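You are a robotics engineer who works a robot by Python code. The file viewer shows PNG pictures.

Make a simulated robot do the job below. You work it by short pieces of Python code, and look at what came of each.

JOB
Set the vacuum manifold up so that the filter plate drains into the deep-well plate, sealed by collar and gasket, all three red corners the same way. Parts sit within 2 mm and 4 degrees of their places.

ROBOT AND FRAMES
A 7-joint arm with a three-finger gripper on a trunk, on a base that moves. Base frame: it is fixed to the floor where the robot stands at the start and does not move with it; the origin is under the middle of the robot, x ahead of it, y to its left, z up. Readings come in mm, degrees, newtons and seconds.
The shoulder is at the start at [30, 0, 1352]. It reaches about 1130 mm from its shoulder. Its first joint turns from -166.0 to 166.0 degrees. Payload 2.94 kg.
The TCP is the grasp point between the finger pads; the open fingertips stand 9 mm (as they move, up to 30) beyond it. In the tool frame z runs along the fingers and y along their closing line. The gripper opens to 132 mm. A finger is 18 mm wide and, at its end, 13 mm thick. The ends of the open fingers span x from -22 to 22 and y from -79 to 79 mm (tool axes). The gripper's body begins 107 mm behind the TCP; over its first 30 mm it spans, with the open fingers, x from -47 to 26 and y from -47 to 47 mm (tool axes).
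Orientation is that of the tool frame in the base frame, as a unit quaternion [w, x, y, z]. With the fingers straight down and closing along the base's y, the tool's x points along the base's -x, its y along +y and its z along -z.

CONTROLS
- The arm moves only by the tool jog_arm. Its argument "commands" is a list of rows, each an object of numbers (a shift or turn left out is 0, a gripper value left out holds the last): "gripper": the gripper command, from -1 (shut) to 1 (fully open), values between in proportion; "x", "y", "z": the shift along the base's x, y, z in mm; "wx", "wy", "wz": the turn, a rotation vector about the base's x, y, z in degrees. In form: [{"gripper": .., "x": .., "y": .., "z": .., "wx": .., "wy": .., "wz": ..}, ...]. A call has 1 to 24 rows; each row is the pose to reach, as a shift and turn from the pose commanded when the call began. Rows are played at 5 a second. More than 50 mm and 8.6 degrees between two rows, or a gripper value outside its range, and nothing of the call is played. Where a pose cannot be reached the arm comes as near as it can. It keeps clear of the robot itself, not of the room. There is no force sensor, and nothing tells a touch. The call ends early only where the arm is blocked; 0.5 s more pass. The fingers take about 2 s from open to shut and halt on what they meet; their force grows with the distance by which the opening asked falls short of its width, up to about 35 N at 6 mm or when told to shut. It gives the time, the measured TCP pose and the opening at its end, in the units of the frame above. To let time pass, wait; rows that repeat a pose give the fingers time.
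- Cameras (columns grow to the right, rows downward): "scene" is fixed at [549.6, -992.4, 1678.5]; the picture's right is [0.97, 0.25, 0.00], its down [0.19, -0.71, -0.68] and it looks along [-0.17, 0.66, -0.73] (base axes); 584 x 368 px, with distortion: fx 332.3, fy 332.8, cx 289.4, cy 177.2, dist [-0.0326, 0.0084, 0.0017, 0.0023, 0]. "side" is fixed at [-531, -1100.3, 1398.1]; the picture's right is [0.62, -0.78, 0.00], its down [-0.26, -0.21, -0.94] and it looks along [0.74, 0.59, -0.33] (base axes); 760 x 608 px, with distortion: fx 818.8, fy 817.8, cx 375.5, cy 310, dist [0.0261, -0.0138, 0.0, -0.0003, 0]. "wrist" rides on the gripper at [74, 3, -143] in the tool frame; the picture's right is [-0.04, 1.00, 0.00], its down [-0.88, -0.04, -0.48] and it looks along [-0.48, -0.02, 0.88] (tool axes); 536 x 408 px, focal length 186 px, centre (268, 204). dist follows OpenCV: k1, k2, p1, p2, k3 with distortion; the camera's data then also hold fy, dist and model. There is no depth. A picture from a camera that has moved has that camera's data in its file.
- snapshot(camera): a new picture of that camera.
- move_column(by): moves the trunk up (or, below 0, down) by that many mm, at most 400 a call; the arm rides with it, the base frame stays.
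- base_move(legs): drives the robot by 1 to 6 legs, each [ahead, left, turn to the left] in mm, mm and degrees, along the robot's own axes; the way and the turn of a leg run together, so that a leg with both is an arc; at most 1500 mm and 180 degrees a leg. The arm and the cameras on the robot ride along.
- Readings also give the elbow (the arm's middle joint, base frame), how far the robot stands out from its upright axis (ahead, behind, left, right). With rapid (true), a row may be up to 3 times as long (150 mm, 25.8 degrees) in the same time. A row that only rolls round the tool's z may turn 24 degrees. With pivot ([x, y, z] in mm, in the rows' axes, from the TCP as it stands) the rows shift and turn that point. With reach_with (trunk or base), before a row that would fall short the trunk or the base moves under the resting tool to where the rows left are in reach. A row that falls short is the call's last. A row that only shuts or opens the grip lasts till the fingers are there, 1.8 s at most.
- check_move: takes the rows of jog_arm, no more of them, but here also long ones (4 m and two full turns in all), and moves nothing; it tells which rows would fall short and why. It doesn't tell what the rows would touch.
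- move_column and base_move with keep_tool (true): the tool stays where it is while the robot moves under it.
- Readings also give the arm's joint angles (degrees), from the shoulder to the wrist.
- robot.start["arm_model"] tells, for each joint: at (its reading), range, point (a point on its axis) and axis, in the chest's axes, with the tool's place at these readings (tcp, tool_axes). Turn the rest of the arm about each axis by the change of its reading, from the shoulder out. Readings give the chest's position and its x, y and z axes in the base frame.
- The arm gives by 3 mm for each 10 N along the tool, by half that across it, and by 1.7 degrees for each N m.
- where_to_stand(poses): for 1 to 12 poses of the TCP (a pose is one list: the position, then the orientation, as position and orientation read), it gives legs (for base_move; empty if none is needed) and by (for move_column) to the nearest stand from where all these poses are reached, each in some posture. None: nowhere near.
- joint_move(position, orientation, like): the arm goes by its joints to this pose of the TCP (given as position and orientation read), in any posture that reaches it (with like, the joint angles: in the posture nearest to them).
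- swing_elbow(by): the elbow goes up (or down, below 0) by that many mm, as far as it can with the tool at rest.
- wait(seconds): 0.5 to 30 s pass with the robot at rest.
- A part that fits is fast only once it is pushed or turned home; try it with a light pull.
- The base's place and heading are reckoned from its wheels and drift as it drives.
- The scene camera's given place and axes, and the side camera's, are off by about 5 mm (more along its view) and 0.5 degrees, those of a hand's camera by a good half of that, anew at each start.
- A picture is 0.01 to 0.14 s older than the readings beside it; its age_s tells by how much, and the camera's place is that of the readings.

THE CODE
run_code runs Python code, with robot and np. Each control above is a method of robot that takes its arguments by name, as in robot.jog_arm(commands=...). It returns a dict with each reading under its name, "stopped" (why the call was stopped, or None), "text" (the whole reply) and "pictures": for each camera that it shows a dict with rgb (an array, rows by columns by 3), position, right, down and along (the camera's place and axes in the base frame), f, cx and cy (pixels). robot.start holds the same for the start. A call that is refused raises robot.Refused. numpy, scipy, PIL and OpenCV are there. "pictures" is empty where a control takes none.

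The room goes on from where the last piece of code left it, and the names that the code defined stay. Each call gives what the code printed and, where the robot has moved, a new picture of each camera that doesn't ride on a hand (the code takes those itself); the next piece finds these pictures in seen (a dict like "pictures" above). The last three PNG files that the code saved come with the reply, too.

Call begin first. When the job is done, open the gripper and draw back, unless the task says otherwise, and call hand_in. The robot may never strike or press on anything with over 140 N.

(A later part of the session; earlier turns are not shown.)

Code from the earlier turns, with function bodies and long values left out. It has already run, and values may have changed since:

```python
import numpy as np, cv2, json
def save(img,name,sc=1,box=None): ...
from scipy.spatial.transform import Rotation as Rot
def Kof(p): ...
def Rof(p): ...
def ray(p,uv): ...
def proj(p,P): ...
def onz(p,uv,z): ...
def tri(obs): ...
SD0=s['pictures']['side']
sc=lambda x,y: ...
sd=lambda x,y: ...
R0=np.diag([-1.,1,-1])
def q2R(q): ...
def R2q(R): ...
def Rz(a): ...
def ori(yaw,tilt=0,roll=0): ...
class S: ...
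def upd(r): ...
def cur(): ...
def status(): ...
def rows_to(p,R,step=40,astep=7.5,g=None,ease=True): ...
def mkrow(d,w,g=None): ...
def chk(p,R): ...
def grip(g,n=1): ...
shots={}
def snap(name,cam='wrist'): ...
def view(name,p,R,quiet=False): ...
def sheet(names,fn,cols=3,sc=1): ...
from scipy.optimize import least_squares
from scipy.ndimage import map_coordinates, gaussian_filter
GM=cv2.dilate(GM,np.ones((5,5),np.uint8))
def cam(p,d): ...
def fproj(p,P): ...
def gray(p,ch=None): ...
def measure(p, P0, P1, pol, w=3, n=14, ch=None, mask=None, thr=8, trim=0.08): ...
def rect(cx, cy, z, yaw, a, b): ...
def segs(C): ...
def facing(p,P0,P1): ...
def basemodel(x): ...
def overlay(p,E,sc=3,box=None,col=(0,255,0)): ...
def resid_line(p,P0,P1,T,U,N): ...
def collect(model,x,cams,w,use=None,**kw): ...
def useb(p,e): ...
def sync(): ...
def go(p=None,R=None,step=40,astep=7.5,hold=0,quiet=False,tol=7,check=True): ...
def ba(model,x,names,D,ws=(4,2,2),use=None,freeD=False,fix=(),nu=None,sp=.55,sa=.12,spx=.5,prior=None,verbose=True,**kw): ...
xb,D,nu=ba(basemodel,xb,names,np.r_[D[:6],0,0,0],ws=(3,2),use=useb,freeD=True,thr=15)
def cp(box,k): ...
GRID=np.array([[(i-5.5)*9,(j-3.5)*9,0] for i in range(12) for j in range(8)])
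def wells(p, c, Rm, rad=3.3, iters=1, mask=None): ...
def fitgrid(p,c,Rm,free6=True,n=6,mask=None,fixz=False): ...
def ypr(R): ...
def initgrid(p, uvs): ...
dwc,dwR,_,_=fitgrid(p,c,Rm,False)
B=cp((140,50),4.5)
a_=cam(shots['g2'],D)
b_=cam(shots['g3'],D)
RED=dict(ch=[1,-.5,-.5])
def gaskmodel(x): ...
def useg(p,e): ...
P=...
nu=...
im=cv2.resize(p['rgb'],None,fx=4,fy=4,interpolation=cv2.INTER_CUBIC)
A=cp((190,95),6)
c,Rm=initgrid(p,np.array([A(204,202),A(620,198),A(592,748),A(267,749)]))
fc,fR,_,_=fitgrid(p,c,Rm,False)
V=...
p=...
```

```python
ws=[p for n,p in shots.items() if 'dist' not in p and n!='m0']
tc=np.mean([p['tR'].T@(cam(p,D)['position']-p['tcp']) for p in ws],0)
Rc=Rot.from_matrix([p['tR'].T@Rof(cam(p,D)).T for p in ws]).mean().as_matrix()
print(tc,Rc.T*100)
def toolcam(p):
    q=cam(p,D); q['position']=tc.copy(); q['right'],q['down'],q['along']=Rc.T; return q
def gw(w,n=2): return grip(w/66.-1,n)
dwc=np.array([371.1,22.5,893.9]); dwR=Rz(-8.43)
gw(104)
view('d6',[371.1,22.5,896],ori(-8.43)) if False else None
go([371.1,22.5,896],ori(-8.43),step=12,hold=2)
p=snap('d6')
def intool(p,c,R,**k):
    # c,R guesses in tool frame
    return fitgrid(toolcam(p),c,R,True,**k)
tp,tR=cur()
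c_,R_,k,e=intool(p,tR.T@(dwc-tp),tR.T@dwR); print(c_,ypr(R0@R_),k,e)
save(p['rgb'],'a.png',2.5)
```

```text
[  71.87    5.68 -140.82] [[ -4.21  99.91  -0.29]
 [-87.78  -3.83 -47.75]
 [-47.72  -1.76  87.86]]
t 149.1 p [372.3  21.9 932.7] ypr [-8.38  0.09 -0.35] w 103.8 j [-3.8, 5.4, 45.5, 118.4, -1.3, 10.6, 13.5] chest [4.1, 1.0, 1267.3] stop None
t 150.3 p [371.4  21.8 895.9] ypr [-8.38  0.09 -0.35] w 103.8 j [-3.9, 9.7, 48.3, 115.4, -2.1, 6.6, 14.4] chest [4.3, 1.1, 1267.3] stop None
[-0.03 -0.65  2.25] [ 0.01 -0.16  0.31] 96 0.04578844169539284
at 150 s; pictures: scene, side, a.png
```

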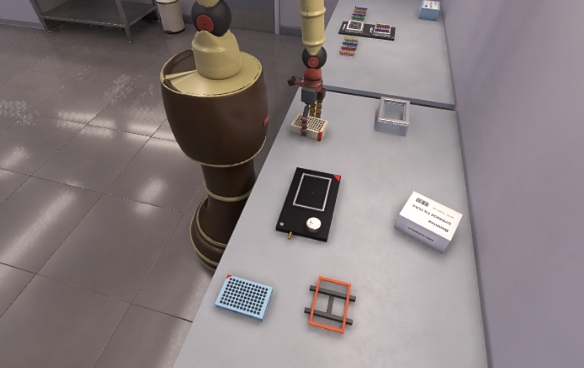

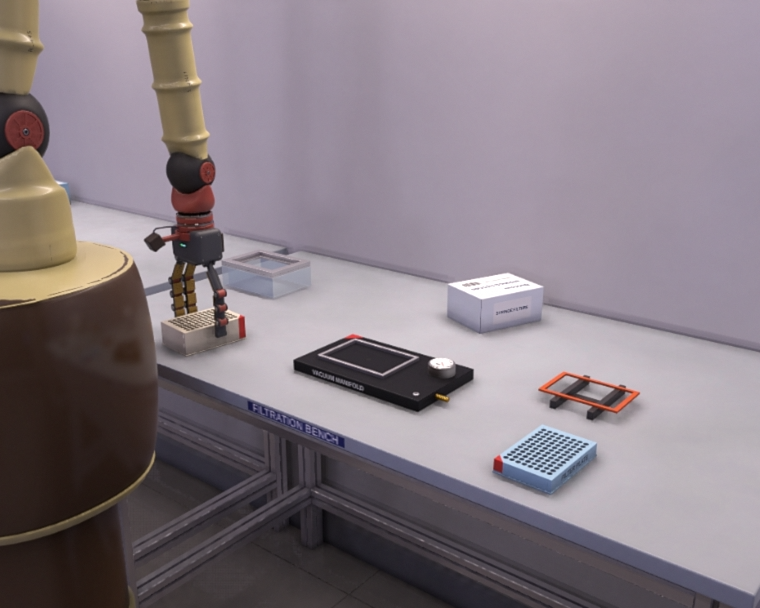

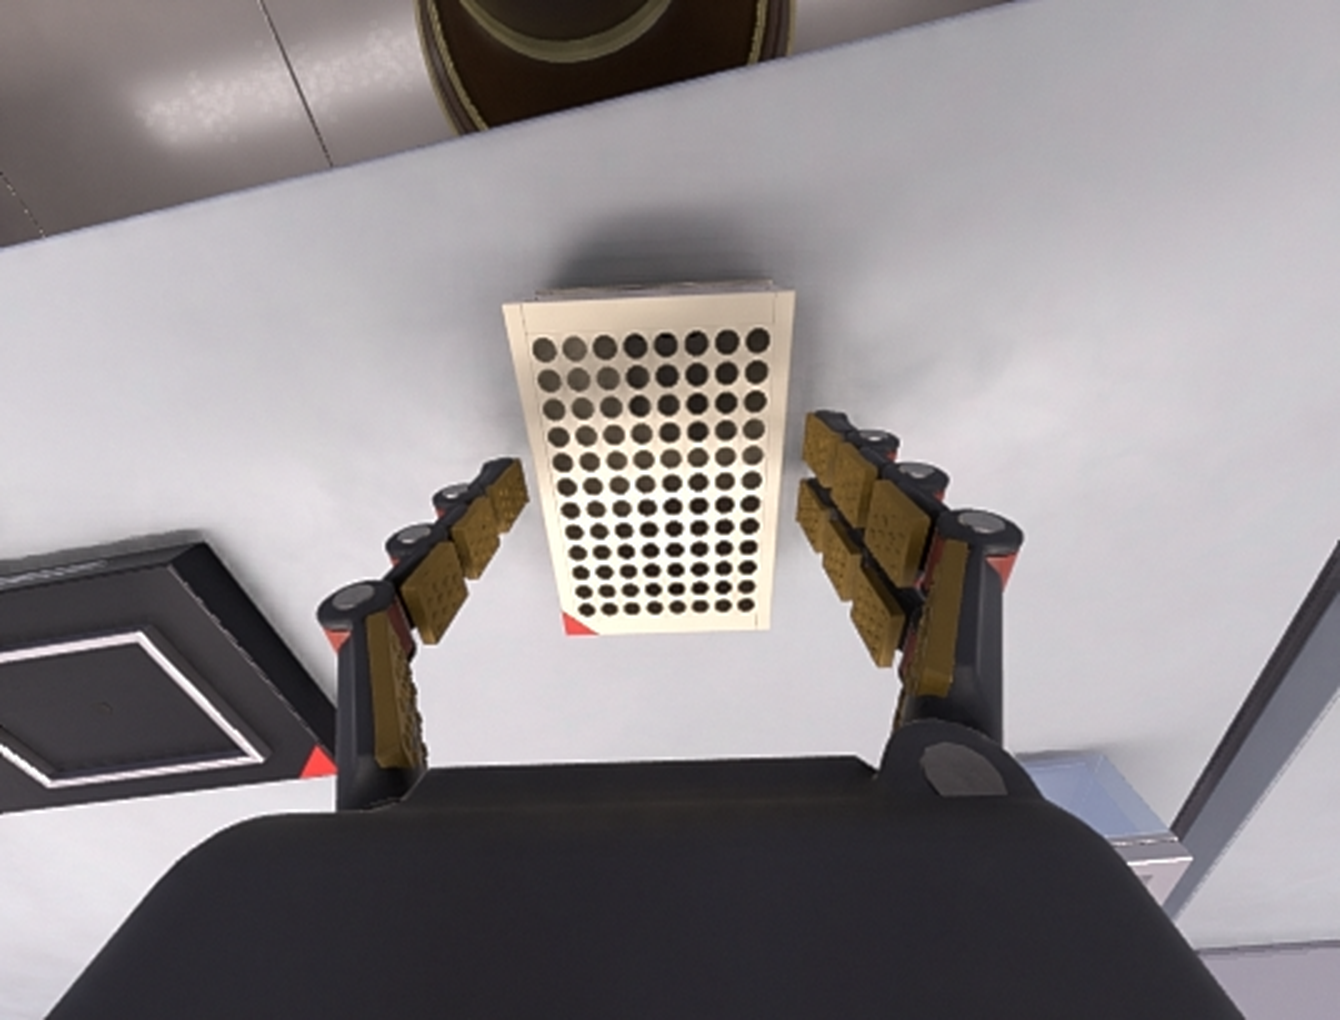

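```python
gw(88,1)
gw(75,3)
p=snap('d7'); hc,hR,k,e=intool(p,c_,R_); print(hc,ypr(R0@hR),k,e)
go(S.cp+[0,0,15],step=5,hold=2)
p=snap('d8'); hc,hR,k,e=intool(p,hc,hR); print(hc,ypr(R0@hR),k,e)
go(S.cp+[0,0,55],step=15,hold=2)
p=snap('d9'); hc,hR,k,e=intool(p,hc,hR); print(hc,ypr(R0@hR),k,e)
save(p['rgb'],'a.png',2.5)
save(snap('s','side')['rgb'],'b.png',5,(140,220,300,370))
```

```text
t 151.2 p [370.7  21.8 896.6] ypr [-8.38  0.35  0.09] w 87.6 j [-3.4, 10.0, 47.9, 115.6, 1.7, 6.7, 10.2] chest [4.3, 1.0, 1267.3] stop None
t 152.6 p [370.8  22.  896.3] ypr [-8.38 -0.11  0.12] w 82.5 j [-3.5, 9.8, 48.0, 115.7, 2.1, 6.2, 9.8] chest [4.2, 0.9, 1267.3] stop None
[0.14 0.07 2.58] [ 0.03  0.03 -0.23] 96 0.049618047501870835
t 153.7 p [369.9  21.6 910.9] ypr [-8.49 -0.11  0.12] w 82.5 j [-3.5, 7.9, 46.9, 117.1, 1.3, 7.9, 10.6] chest [4.1, 0.9, 1267.3] stop None
[0.15 0.07 2.54] [ 0.04  0.08 -0.22] 96 0.05281419814671278
t 155.2 p [371.5  20.5 965.8] ypr [-8.49  0.01  0.11] w 82.5 j [-3.2, 1.3, 42.4, 121.2, 0.7, 14.9, 11.0] chest [4.1, 0.9, 1267.3] stop None
[0.15 0.07 2.57] [ 0.03  0.03 -0.23] 96 0.044885961186707866
at 155 s; pictures: scene, side, a.png, b.png
```

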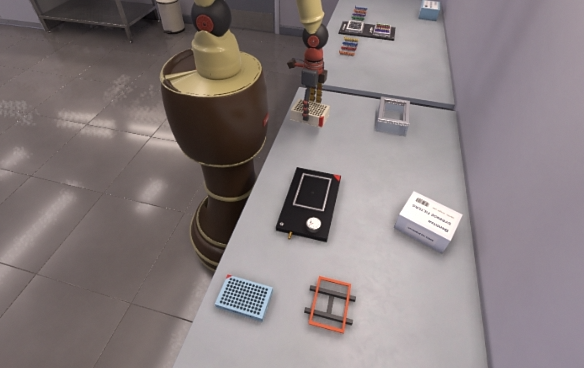

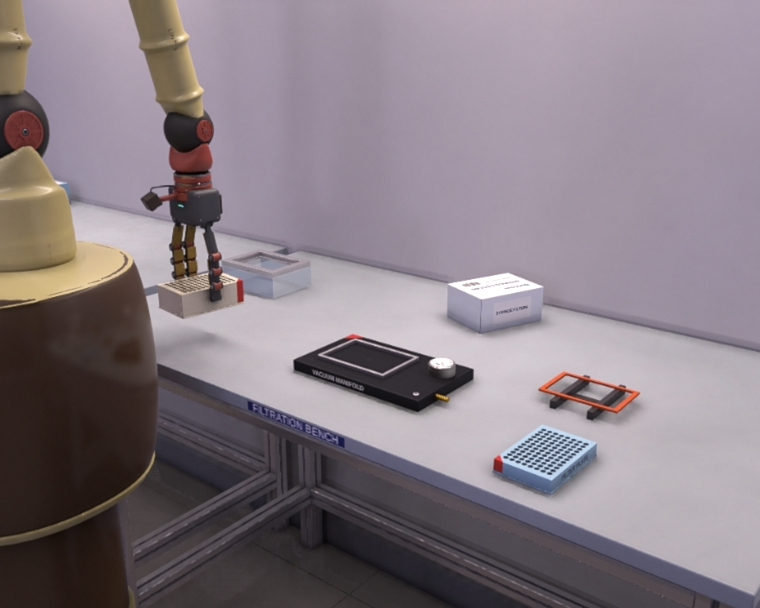

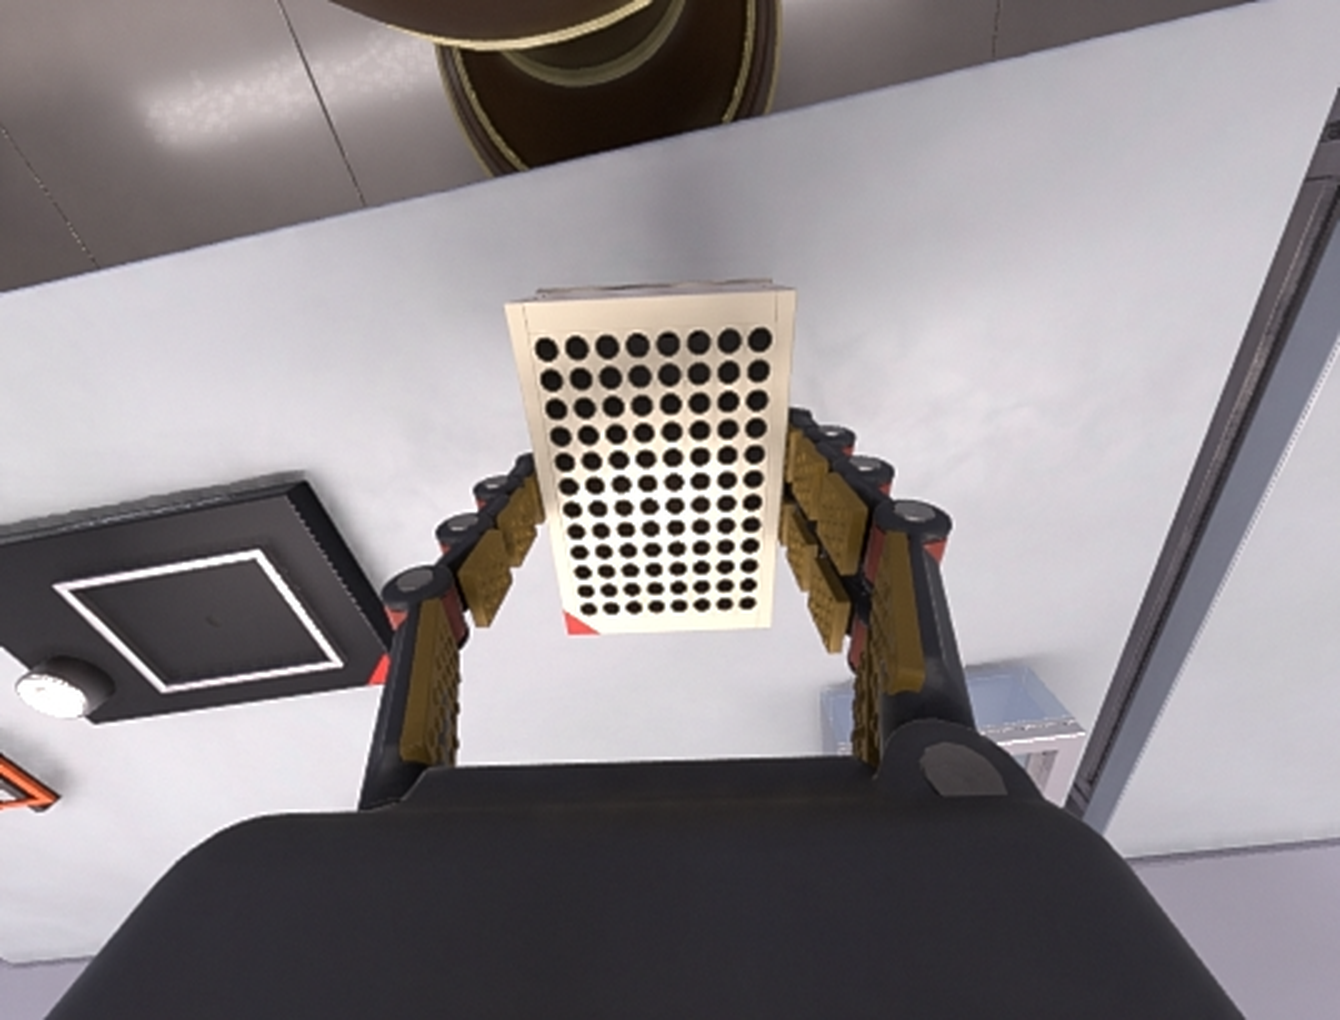

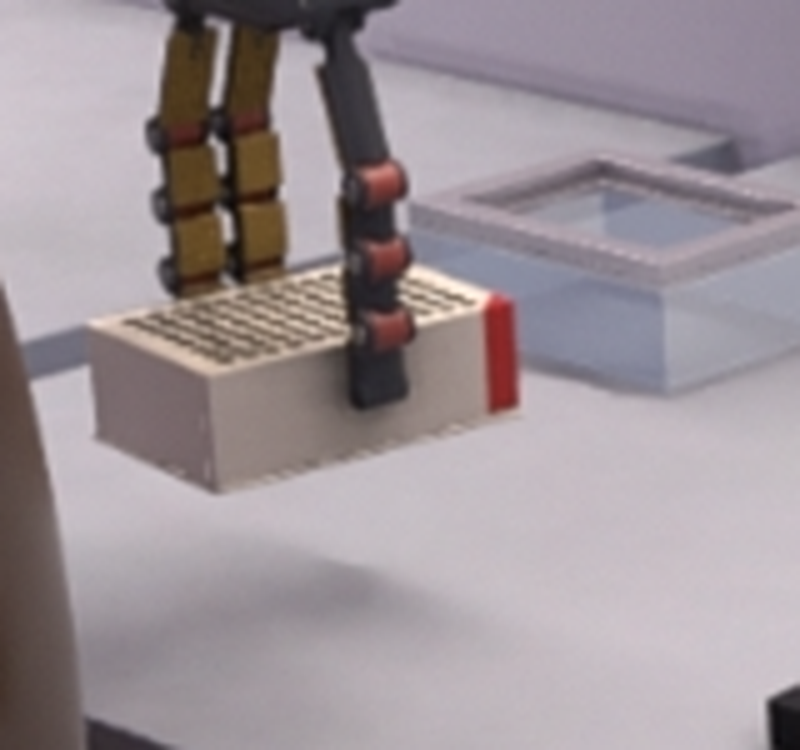

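```python
def hullmask(p,pts,grow=4,base=None):
    m=np.zeros((408,536),np.uint8) if base is None else base.copy()
    uv=fproj(p,pts); h=cv2.convexHull(np.round(uv).astype(np.int32)); t=np.zeros_like(m); cv2.fillConvexPoly(t,h,1)
    return m|cv2.dilate(t,np.ones((2*grow+1,)*2,np.uint8))
def boxpts(c,R,a,b,z0,z1): return np.array([[i*a/2,j*b/2,z] for i in(-1,1) for j in(-1,1) for z in(z0,z1)])@R.T+c
def tipz(w): return 30-57+np.sqrt(57**2-(w/2-21.8)**2)
def gripmask(p,w):
    q=toolcam(p); m=np.zeros((408,536),np.uint8); m[298:]=1; t=tipz(w)
    for sg,xw in((1,24),(-1,12)):
        m=hullmask(q,np.array([[x,sg*y,z] for x in(-xw,xw) for y in(w/2-1,w/2+18) for z in(t+1,t-85)]),3,m)
        m=hullmask(q,np.array([[x,sg*y,z] for x in(-xw,xw) for y,z in((w/2-3,t-80),(w/2+20,t-80),(15,-107),(45,-107))]),3,m)
    return m
def locate(p,E,mask,use,ws=(3,2,1.5),sp=.7,sa=.13,thr=12,verbose=False,n=20):
    v=np.zeros(6); p0=cam(p,D)
    for w in ws:
        obs=collect(lambda x:E,None,[cam(p0,v)],w,use,mask=mask,thr=thr,n=n)
        def f(v):
            q=cam(p0,v); r=np.concatenate([resid_line(q,E[ei][0],E[ei][1],T,U,N) for _,ei,T,U,N in obs])/.5
            r=np.sign(r)*np.sqrt(np.log1p((r/.7)**2))*.7
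            return np.r_[r,v/np.r_[[sp]*3,[sa]*3]]
        o=least_squares(f,v); v=o.x
    q=cam(p0,v)
    if verbose: print('  v',v,[(E[ei][3],len(T),round(float(np.median(resid_line(q,E[ei][0],E[ei][1],T,U,N))),2)) for _,ei,T,U,N in obs])
    R=Rof(q).T@Rc.T; t=q['position']-R@tc
    return q,t,R
EB=basemodel(xb); CB=np.array([xb[0],xb[1],xb[8]]); YB=xb[2]
def platecheck(name,H,verbose=True):
    global hc,hR
    p=snap(name); hc,hR,k,e=intool(p,hc,hR)
    m=hullmask(toolcam(p),boxpts(hc,hR,128,86,0,-H),3,gripmask(p,p['w'])); p['mask']=m
    q,t,R=locate(p,EB,m,useb,verbose=verbose); p['q']=q
    Rp=R@hR; b=t+R@hc+Rp@[0,0,-H]
    print('  in hand',hc,ypr(R0@hR),'| bottom rel',b-CB,'ypr',ypr(Rp),'tcp',t)
    return b,Rp,t,R
go([430,-100,975],ori(20),step=25,astep=6)
go([452.2,-299.2,975],ori(89.65),step=25,astep=6)
go([452.2,-299.2,935],ori(89.65),step=12,hold=2); upd(robot.wait(seconds=.5))
b,Rp,t,R=platecheck('d10',44)
p=shots['d10']; im=overlay(p['q'],EB,2.5); mm=cv2.resize(p['mask'],None,fx=2.5,fy=2.5)>0; im[mm]=im[mm]*.7; save(im,'a.png')
```

```text
t 157.3 p [ 430.6 -100.2  974.7] ypr [19.81  0.36 -0.05] w 82.5 j [14.1, 7.2, 39.0, 112.1, -0.3, 21.7, -33.6] chest [5.3, -0.1, 1266.2] stop None
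t 160.3 p [ 451.3 -300.1  976.3] ypr [89.84 -0.24  0.08] w 82.5 j [35.6, 17.9, 34.6, 97.6, 0.3, 29.9, -125.7] chest [4.7, -2.5, 1267.4] stop None
t 161.6 p [ 449.9 -300.3  934.8] ypr [89.76 -0.24  0.08] w 82.5 j [35.6, 21.6, 36.4, 95.9, 0.4, 26.1, -125.7] chest [4.7, -2.2, 1267.4] stop None
  v [ 0.29 -0.77 -0.31 -0.1  -0.03 -0.04] [('ro', 20, -0.03), ('bt', 10, -0.02), ('bt', 13, 0.02)]
  in hand [0.11 0.08 2.53] [ 0.02  0.13 -0.24] | bottom rel [-0.19 -0.37 21.04] ypr [89.72 -0.1  -0.1 ] tcp [ 452.03 -299.55  935.16]
at 162 s; pictures: scene, side, a.png
```

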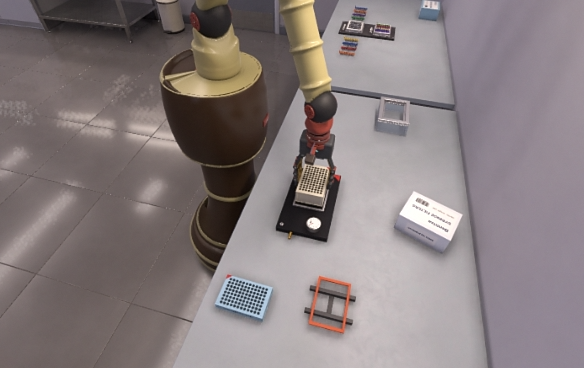

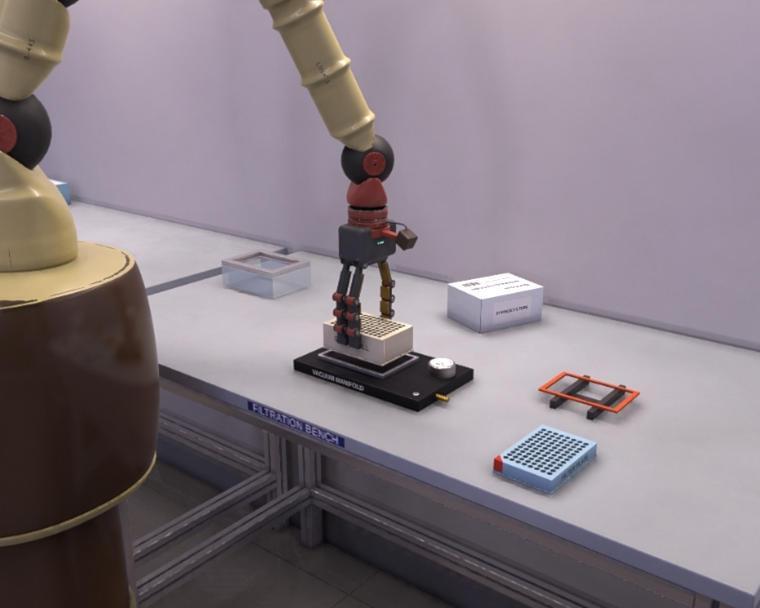

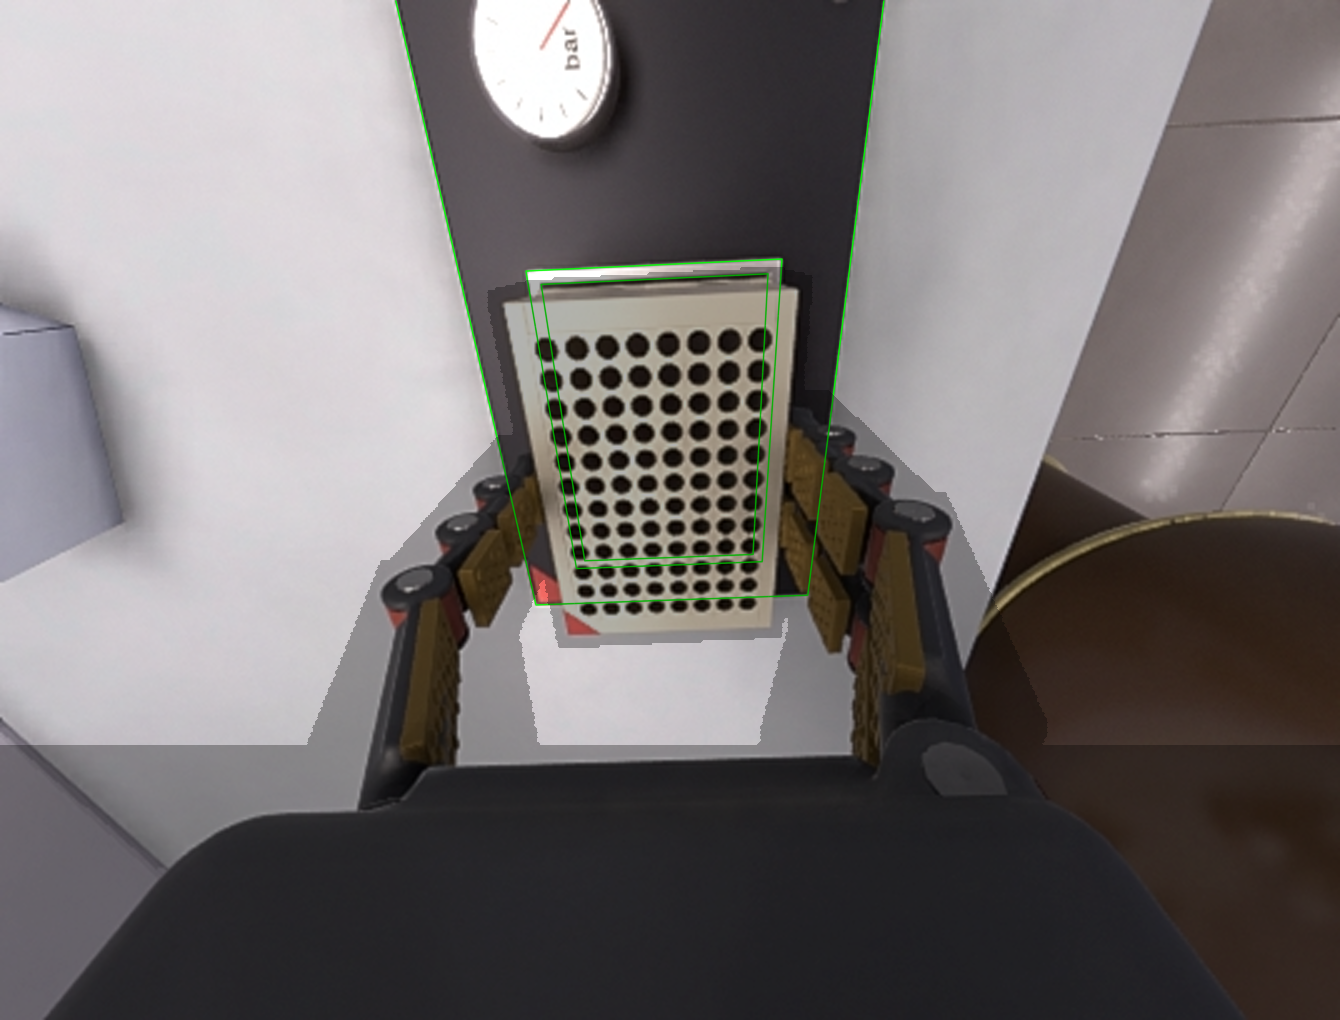

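```python
def stepto(b,Rp,h,yawt,tgt=None,step=3,gain=1.):
    tgt=CB if tgt is None else tgt
    d=np.array([tgt[0]-b[0],tgt[1]-b[1],0])*gain+[0,0,tgt[2]+h-b[2]]
    go(S.cp+d,Rz((yawt-ypr(Rp)[0])*gain)@S.cR,step=step,hold=2,quiet=True); upd(robot.wait(seconds=.5)); status()
stepto(b,Rp,10.5,90+YB); b,Rp,t,R=platecheck('d11',44)
if np.abs((b-CB)[:2]).max()>.45:
    stepto(b,Rp,10,90+YB,gain=.8); b,Rp,t,R=platecheck('d11',44)
save(shots['d11']['rgb'],'a.png',6,(180,80,350,200))
```

```text
t 164.1 p [ 451.3 -301.3  925.8] ypr [89.76 -0.24  0.08] w 82.5 j [35.7, 22.7, 36.8, 95.2, 0.4, 25.2, -125.7] chest [4.8, -2.4, 1267.4] stop None
  v [-0.52 -0.34 -1.25 -0.1   0.08  0.01] [('ro', 20, -0.02), ('bt', 10, -0.06), ('bt', 13, -0.05)]
  in hand [0.11 0.08 2.53] [ 0.02  0.12 -0.24] | bottom rel [ 0.27 -0.94 10.24] ypr [89.7   0.01 -0.14] tcp [ 452.46 -300.03  924.36]
t 165.3 p [ 451.9 -298.5  925.5] ypr [89.76 -0.24  0.08] w 82.5 j [35.6, 22.7, 36.8, 95.2, 0.4, 25.2, -125.6] chest [4.8, -2.3, 1267.4] stop None
  v [ 0.51  0.2  -0.05  0.01 -0.05 -0.05] [('ro', 20, 0.02), ('bt', 10, -0.02), ('bt', 13, 0.02)]
  in hand [0.11 0.08 2.53] [ 0.02  0.12 -0.24] | bottom rel [ 0.69 -0.21 10.31] ypr [89.71 -0.12 -0.06] tcp [ 452.95 -299.4   924.43]
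at 165 s; pictures: scene, side, a.png
```

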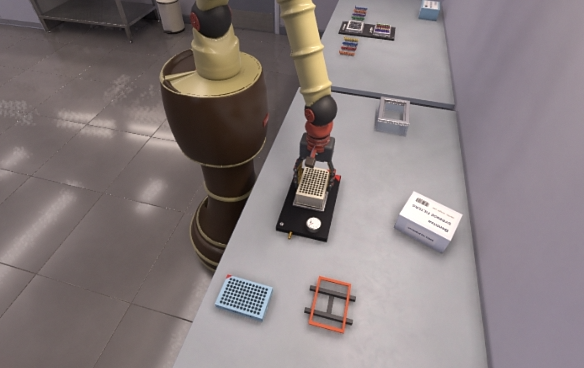

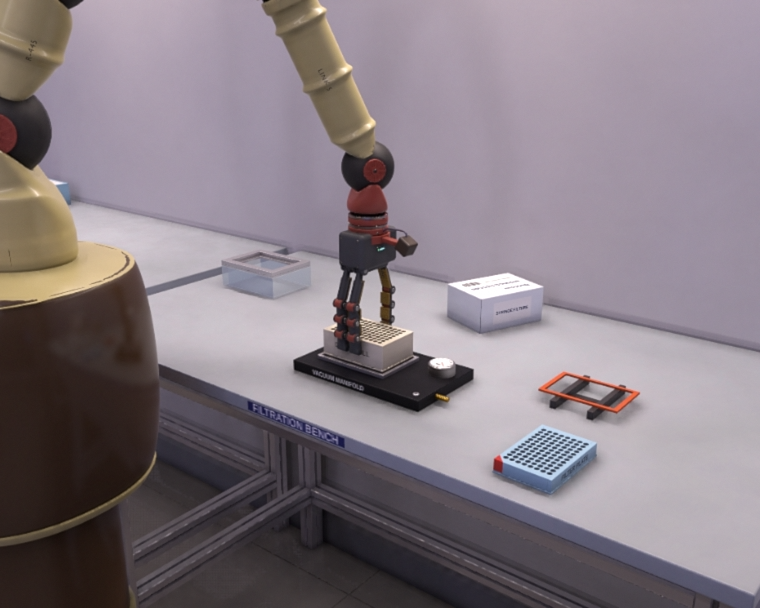

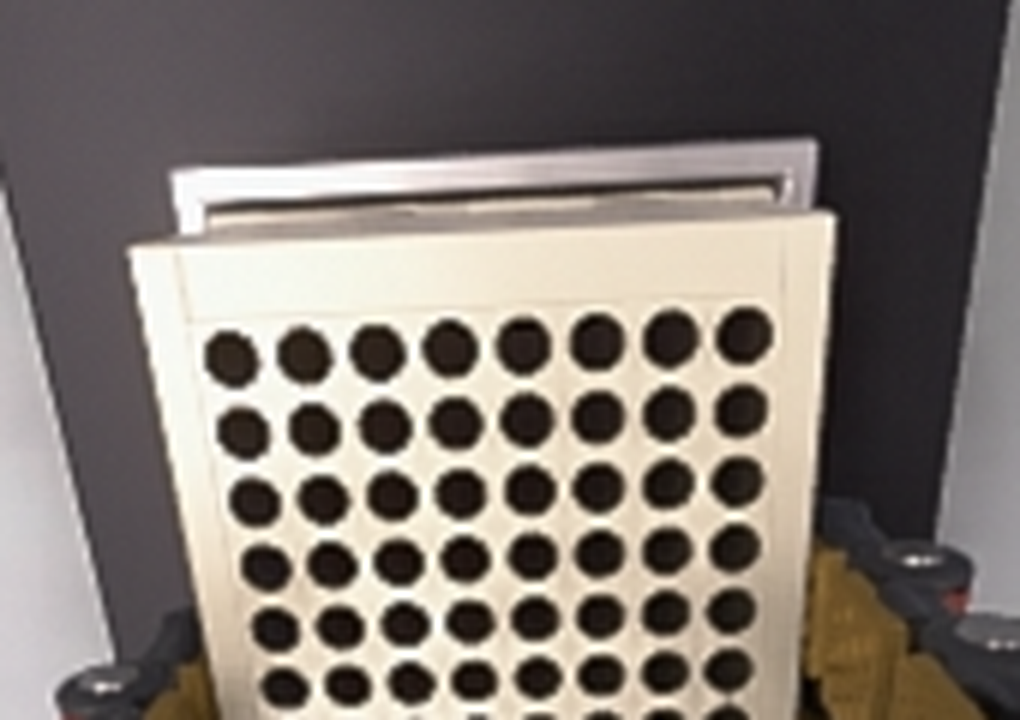

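```python
stepto(b,Rp,9.3,90+YB,gain=1); b,Rp,t,R=platecheck('d11',44)
if np.abs((b-CB)[:2]).max()<.7:
    stepto(b,Rp,5,90+YB,gain=.5,step=1.5); b,Rp,t,R=platecheck('d12',44)
    save(shots['d12']['rgb'],'a.png',6,(180,80,350,200))
```

```text
t 166.5 p [ 450.6 -299.4  922. ] ypr [89.76 -0.24  0.08] w 82.5 j [35.6, 22.7, 37.0, 95.4, 0.4, 25.0, -125.7] chest [4.8, -2.3, 1267.4] stop None
  v [ 0.29  0.5   0.87  0.07 -0.04 -0.01] [('ro', 20, 0.05), ('bt', 10, 0.04), ('bt', 13, 0.08)]
  in hand [0.11 0.08 2.53] [ 0.02  0.12 -0.24] | bottom rel [-0.66  0.22  9.59] ypr [89.67 -0.31 -0.1 ] tcp [ 451.56 -299.14  923.72]
t 168.3 p [ 451.3 -299.7  919.1] ypr [89.76 -0.24  0.08] w 82.5 j [35.6, 23.2, 37.2, 95.0, 0.4, 24.6, -125.7] chest [4.8, -2.4, 1267.4] stop None
  v [ 0.04 -0.67  0.69 -0.03 -0.   -0.03] [('ro', 20, -0.04), ('bt', 10, 0.07), ('bt', 12, 0.06)]
  in hand [0.11 0.08 2.53] [ 0.02  0.13 -0.25] | bottom rel [-0.43  0.05  4.51] ypr [89.69 -0.09 -0.09] tcp [ 451.8  -299.12  918.63]
at 168 s; pictures: scene, side, a.png
```

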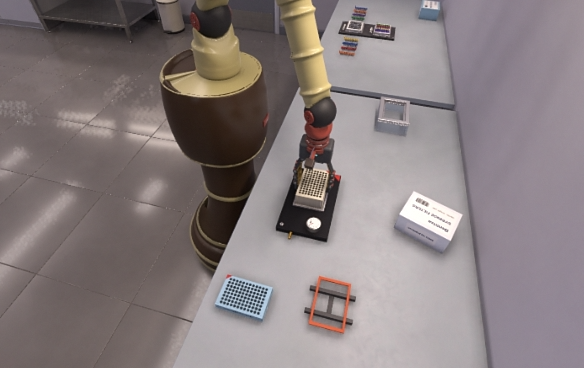

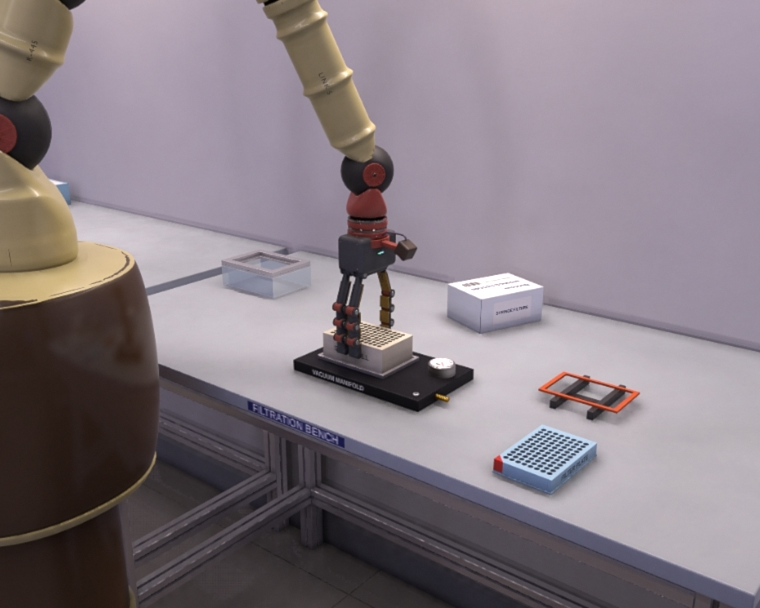

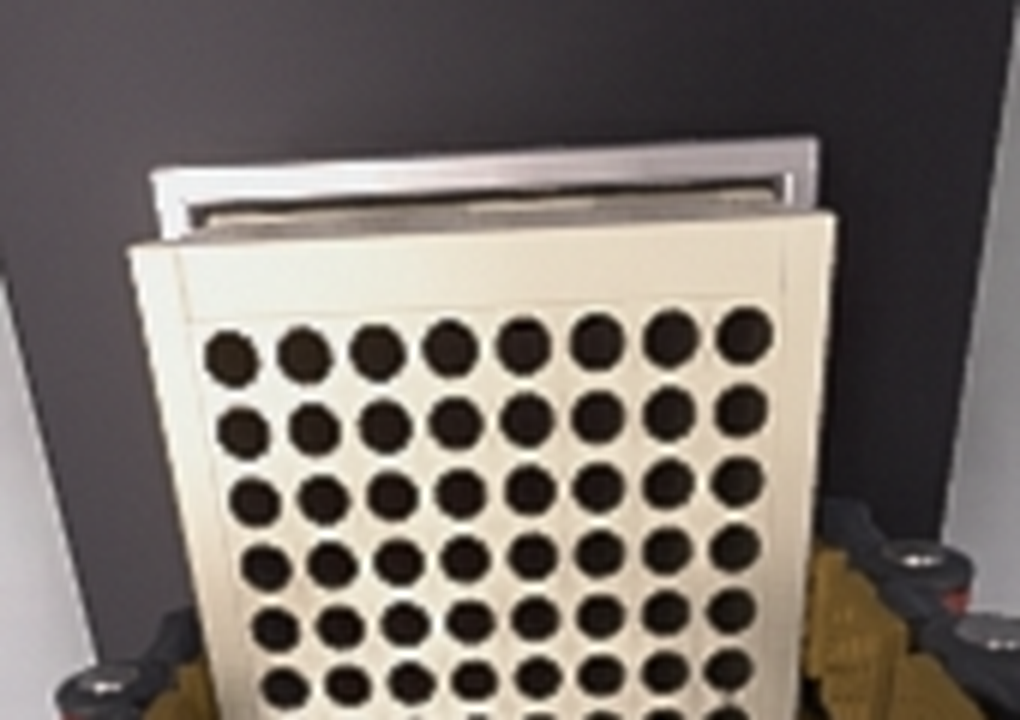

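```python
stepto(b,Rp,1.2,90+YB,gain=.6,step=1.5); b,Rp,t,R=platecheck('d13',44); print(S.cp)
go(S.cp+[0,0,-1.5],hold=2); b,Rp,t,R=platecheck('d14',44); print(S.cp)
go(S.cp+[0,0,-1],hold=2); b,Rp,t,R=platecheck('d15',44); print(S.cp)
```

```text
t 169.9 p [ 451.5 -300.4  916.7] ypr [89.76 -0.16  0.16] w 82.5 j [35.5, 23.5, 37.2, 94.8, 0.1, 24.4, -125.3] chest [4.6, -2.2, 1267.4] stop None
  v [ 0.06 -0.84 -0.21 -0.08  0.01 -0.03] [('ro', 20, -0.01), ('bt', 10, -0.01), ('bt', 12, 0.02)]
  in hand [0.11 0.08 2.53] [ 0.02  0.13 -0.24] | bottom rel [-0.1  -0.25  2.01] ypr [89.69  0.08 -0.05] tcp [ 452.16 -299.29  916.12]
[ 452.07 -298.01  915.31]
t 170.6 p [ 451.5 -300.6  916.7] ypr [89.76 -0.16  0.16] w 82.5 j [35.5, 23.6, 37.2, 94.7, 0.0, 24.5, -125.2] chest [4.9, -1.8, 1266.9] stop None
  v [ 0.06 -0.84 -0.19 -0.07  0.01 -0.04] [('ro', 20, -0.02), ('bt', 10, -0.0), ('bt', 12, 0.01)]
  in hand [0.11 0.08 2.52] [ 0.02  0.14 -0.24] | bottom rel [-0.1  -0.48  1.95] ypr [89.69  0.13 -0.05] tcp [ 452.16 -299.48  916.06]
[ 452.07 -298.01  913.81]
t 171.3 p [ 451.5 -300.6  916.7] ypr [89.76 -0.16  0.16] w 82.5 j [35.6, 23.7, 37.2, 94.6, 0.1, 24.5, -125.3] chest [4.5, -1.4, 1266.9] stop None
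  v [ 0.04 -0.88 -0.2  -0.08  0.01 -0.04] [('ro', 20, -0.03), ('bt', 10, 0.0), ('bt', 12, 0.02)]
  in hand [0.1  0.08 2.52] [ 0.02  0.14 -0.24] | bottom rel [-0.08 -0.52  1.94] ypr [89.69  0.13 -0.05] tcp [ 452.18 -299.52  916.05]
[ 452.07 -298.01  912.81]
at 171 s; pictures: scene, side
```

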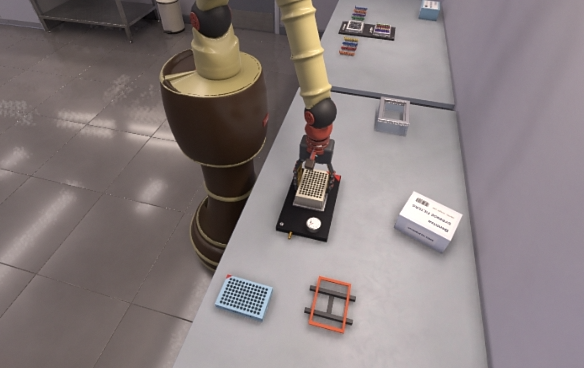

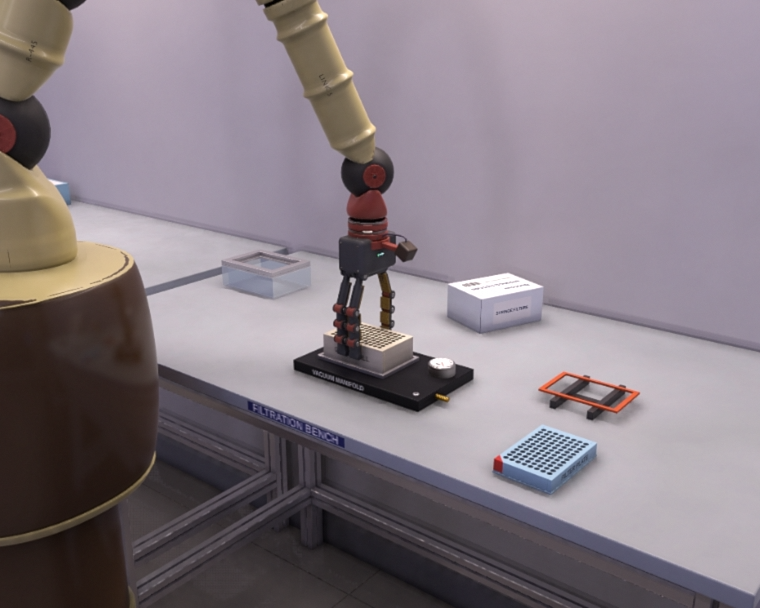

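```python
def botmodel(x):
    E=basemodel(xb); c=Rz(xb[2])@[0,xb[11],0]
    return E+[(a,b,1,'bb') for a,b in segs(rect(xb[0]+c[0],xb[1]+c[1],x[0],xb[2],xb[9],xb[10]))]
def usebb(p,e): return useb(p,e) if e[3]!='bb' else facing(p,e[0],e[1])>15
zt,_,_=ba(botmodel,[848.5],['m12','m13','m17','d0','d1','g0','g4'],D,ws=(3,2),use=usebb,thr=15)
go(S.cp+[0,0,2.6],hold=1)
gw(86,1); gw(104,2)
go(S.cp+[0,0,50],step=12,hold=1); grip(1,2)
def platepose(name,c,R,H=46,E=None,use=None):
    p=snap(name); p0=cam(p,D); c1,R1,k,e=fitgrid(p0,c,R,True,mask=GM)
    m=hullmask(p0,boxpts(c1,R1,128,86,0,-H),2,GM)
    q,t,Rt=locate(p,E or EB,m,use or useb,verbose=True); p['q']=q
    c1,R1,k,e=fitgrid(q,c1,R1,True,mask=GM); print('  top rel',c1-CB,ypr(R1),k,e); return c1,R1
c1,R1=platepose('d16',CB+[0,0,46],Rz(90+YB))
save(shots['d16']['rgb'],'a.png',2.5)
```

```text
n 713 med 0.142 
x [851.38] 
sd [0.32] 
D [ 2.21  0.22  2.04  0.14 -0.19 -0.02 -0.38 -0.41  0.  ]
t 171.8 p [ 451.5 -300.6  916.7] ypr [89.76 -0.16  0.16] w 82.5 j [35.5, 23.5, 37.2, 94.8, 0.0, 24.4, -125.2] chest [4.7, -2.1, 1267.3] stop None
t 172.9 p [ 451.9 -298.7  915.2] ypr [89.68 -0.16  0.32] w 86.1 j [35.5, 23.6, 37.2, 94.7, 0.0, 24.5, -125.2] chest [4.8, -2.1, 1267.3] stop None
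t 173.8 p [ 451.7 -298.9  915.5] ypr [89.67 -0.24  0.41] w 104.0 j [35.5, 23.7, 37.2, 94.7, 0.0, 24.6, -125.3] chest [4.8, -2.1, 1267.3] stop None
t 175.2 p [ 450.5 -299.4  965.8] ypr [89.68 -0.16  0.32] w 104.0 j [35.5, 18.8, 35.2, 97.0, 0.0, 29.1, -125.2] chest [4.3, -1.7, 1267.3] stop None
t 176.4 p [ 450.6 -299.2  965.7] ypr [89.68 -0.08  0.08] w 132.1 j [35.5, 18.7, 35.3, 97.1, 0.1, 28.9, -125.3] chest [4.6, -1.9, 1267.3] stop None
  v [-0.13 -0.22  0.43 -0.   -0.    0.02] [('ro', 20, 0.02), ('bt', 4, 0.08), ('bt', 20, 0.01), ('bt', 20, 0.0)]
  top rel [-0.24 -0.35 46.13] [89.74  0.02 -0.03] 96 0.03412015675644299
at 176 s; pictures: scene, side, a.png
```

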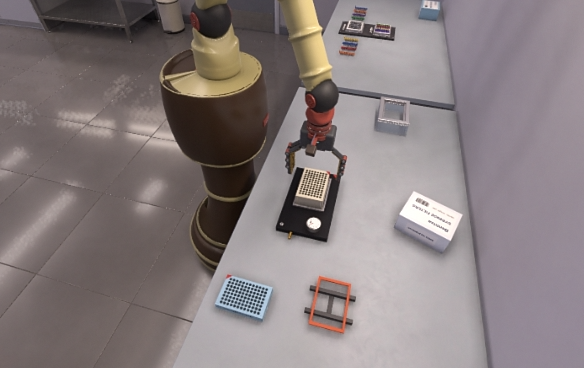

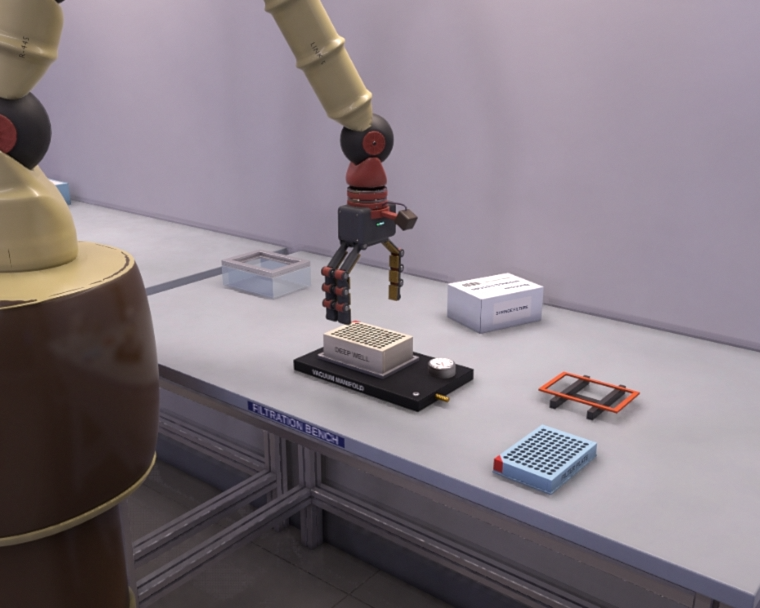

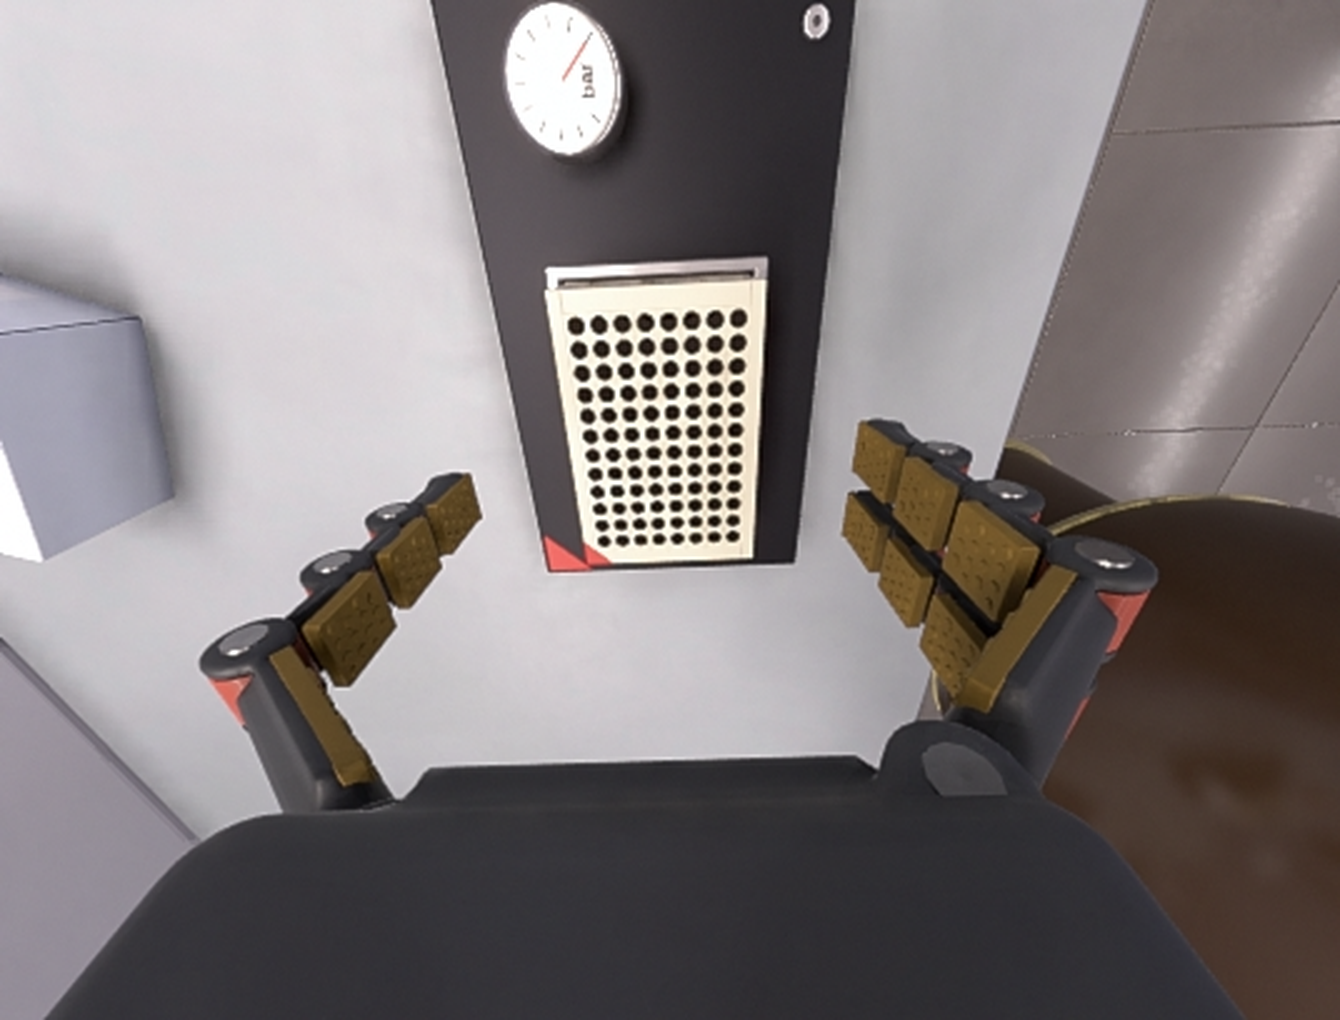

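```python
obs=[]
for n in ['m%d'%i for i in range(18)]+['w132','d0','d1','d2','d5']:
    p=shots[n]
    try: q,t,R=locate(p,EB,GM,useb)
    except Exception as e: continue
    p['q']=q
    g=gaussian_filter(gray(p),.5); best=None
    c=np.array([xb[0],xb[1],868.6])
    gs=np.linspace(-8,8,65);X,Y=np.meshgrid(gs,gs)
    uv=fproj(q,np.c_[X.ravel(),Y.ravel(),0*X.ravel()]+c); 
    if GM[int(uv[2112,1]),int(uv[2112,0])]: continue
    v=map_coordinates(g,[uv[:,1],uv[:,0]],order=1)
    def f(z):
        r=np.hypot(X.ravel()-z[0],Y.ravel()-z[1]); return z[2]+z[3]*X.ravel()+z[4]*Y.ravel()+z[5]/(1+np.exp((r-z[6])/.5))-v
    o=least_squares(f,[0,0,v.mean(),0,0,-5,4])
    if abs(o.x[5])>5:
        obs.append((q,fproj(q,c+[o.x[0],o.x[1],0])[0])); print(n,o.x[[0,1,5,6]],q['position']-c)
print(tri(obs))
im=shots['m12']['rgb'].astype(float); save(np.clip((im[55:200,180:340]-15)*3.5,0,255),'a.png',6)
im=SD0['rgb'].astype(float); save(np.clip((im[330:412,290:480]-10)*3,0,255),'b.png',7)
```

```text
m0 [  0.14  -0.06 -20.74   5.12] [-77.9   -3.06 274.97]
m1 [  0.23  -0.06 -20.52   4.99] [-77.88  -3.89 204.2 ]
m5 [ 0.01 -0.15 12.72  4.8 ] [ 31.22 -32.63 233.33]
m6 [ -0.    -0.34 -11.95   4.95] [-52.    45.69 275.25]
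m7 [-0.07  0.1   8.38  4.67] [  0.48  64.2  203.05]
m8 [0.09 0.34 6.57 4.72] [ -0.05  62.67 273.69]
m9 [ 0.12  0.02 13.35  4.85] [ 49.22  37.53 223.91]
m10 [-0.04 -0.01 14.37  4.79] [ 66.43 -14.85 224.25]
m12 [-0.13 -0.2   6.09  4.38] [  6.48 126.41 180.1 ]
m13 [  0.17  -0.49 -11.56   4.98] [-54.53  73.89 223.58]
m15 [ -2.78   3.   -18.88   7.25] [ -73.48 -117.17  180.23]
m16 [  0.18   0.04 -19.62   4.95] [-73.36 -15.6  243.11]
m17 [ 0.39  0.29 -7.12  5.16] [-88.41 -73.25 150.67]
w132 [  0.19  -0.04 -20.48   4.93] [-73.49   4.71 273.35]
d0 [ 0.08 -2.49 -6.53  4.01] [-91.57 338.71 253.21]
d1 [-0.07 -3.76 -6.07  3.81] [-121.62  335.68  232.84]
(array([ 451.83, -299.07,  870.05]), [0.2, 0.2, 0.8, 0.3, 0.5, 0.7, 0.8, 0.8, 0.6, 0.2, 3.5, 0.2, 0.5, 0.2, 0.4, 1.3])
at 176 s; pictures: a.png, b.png
```

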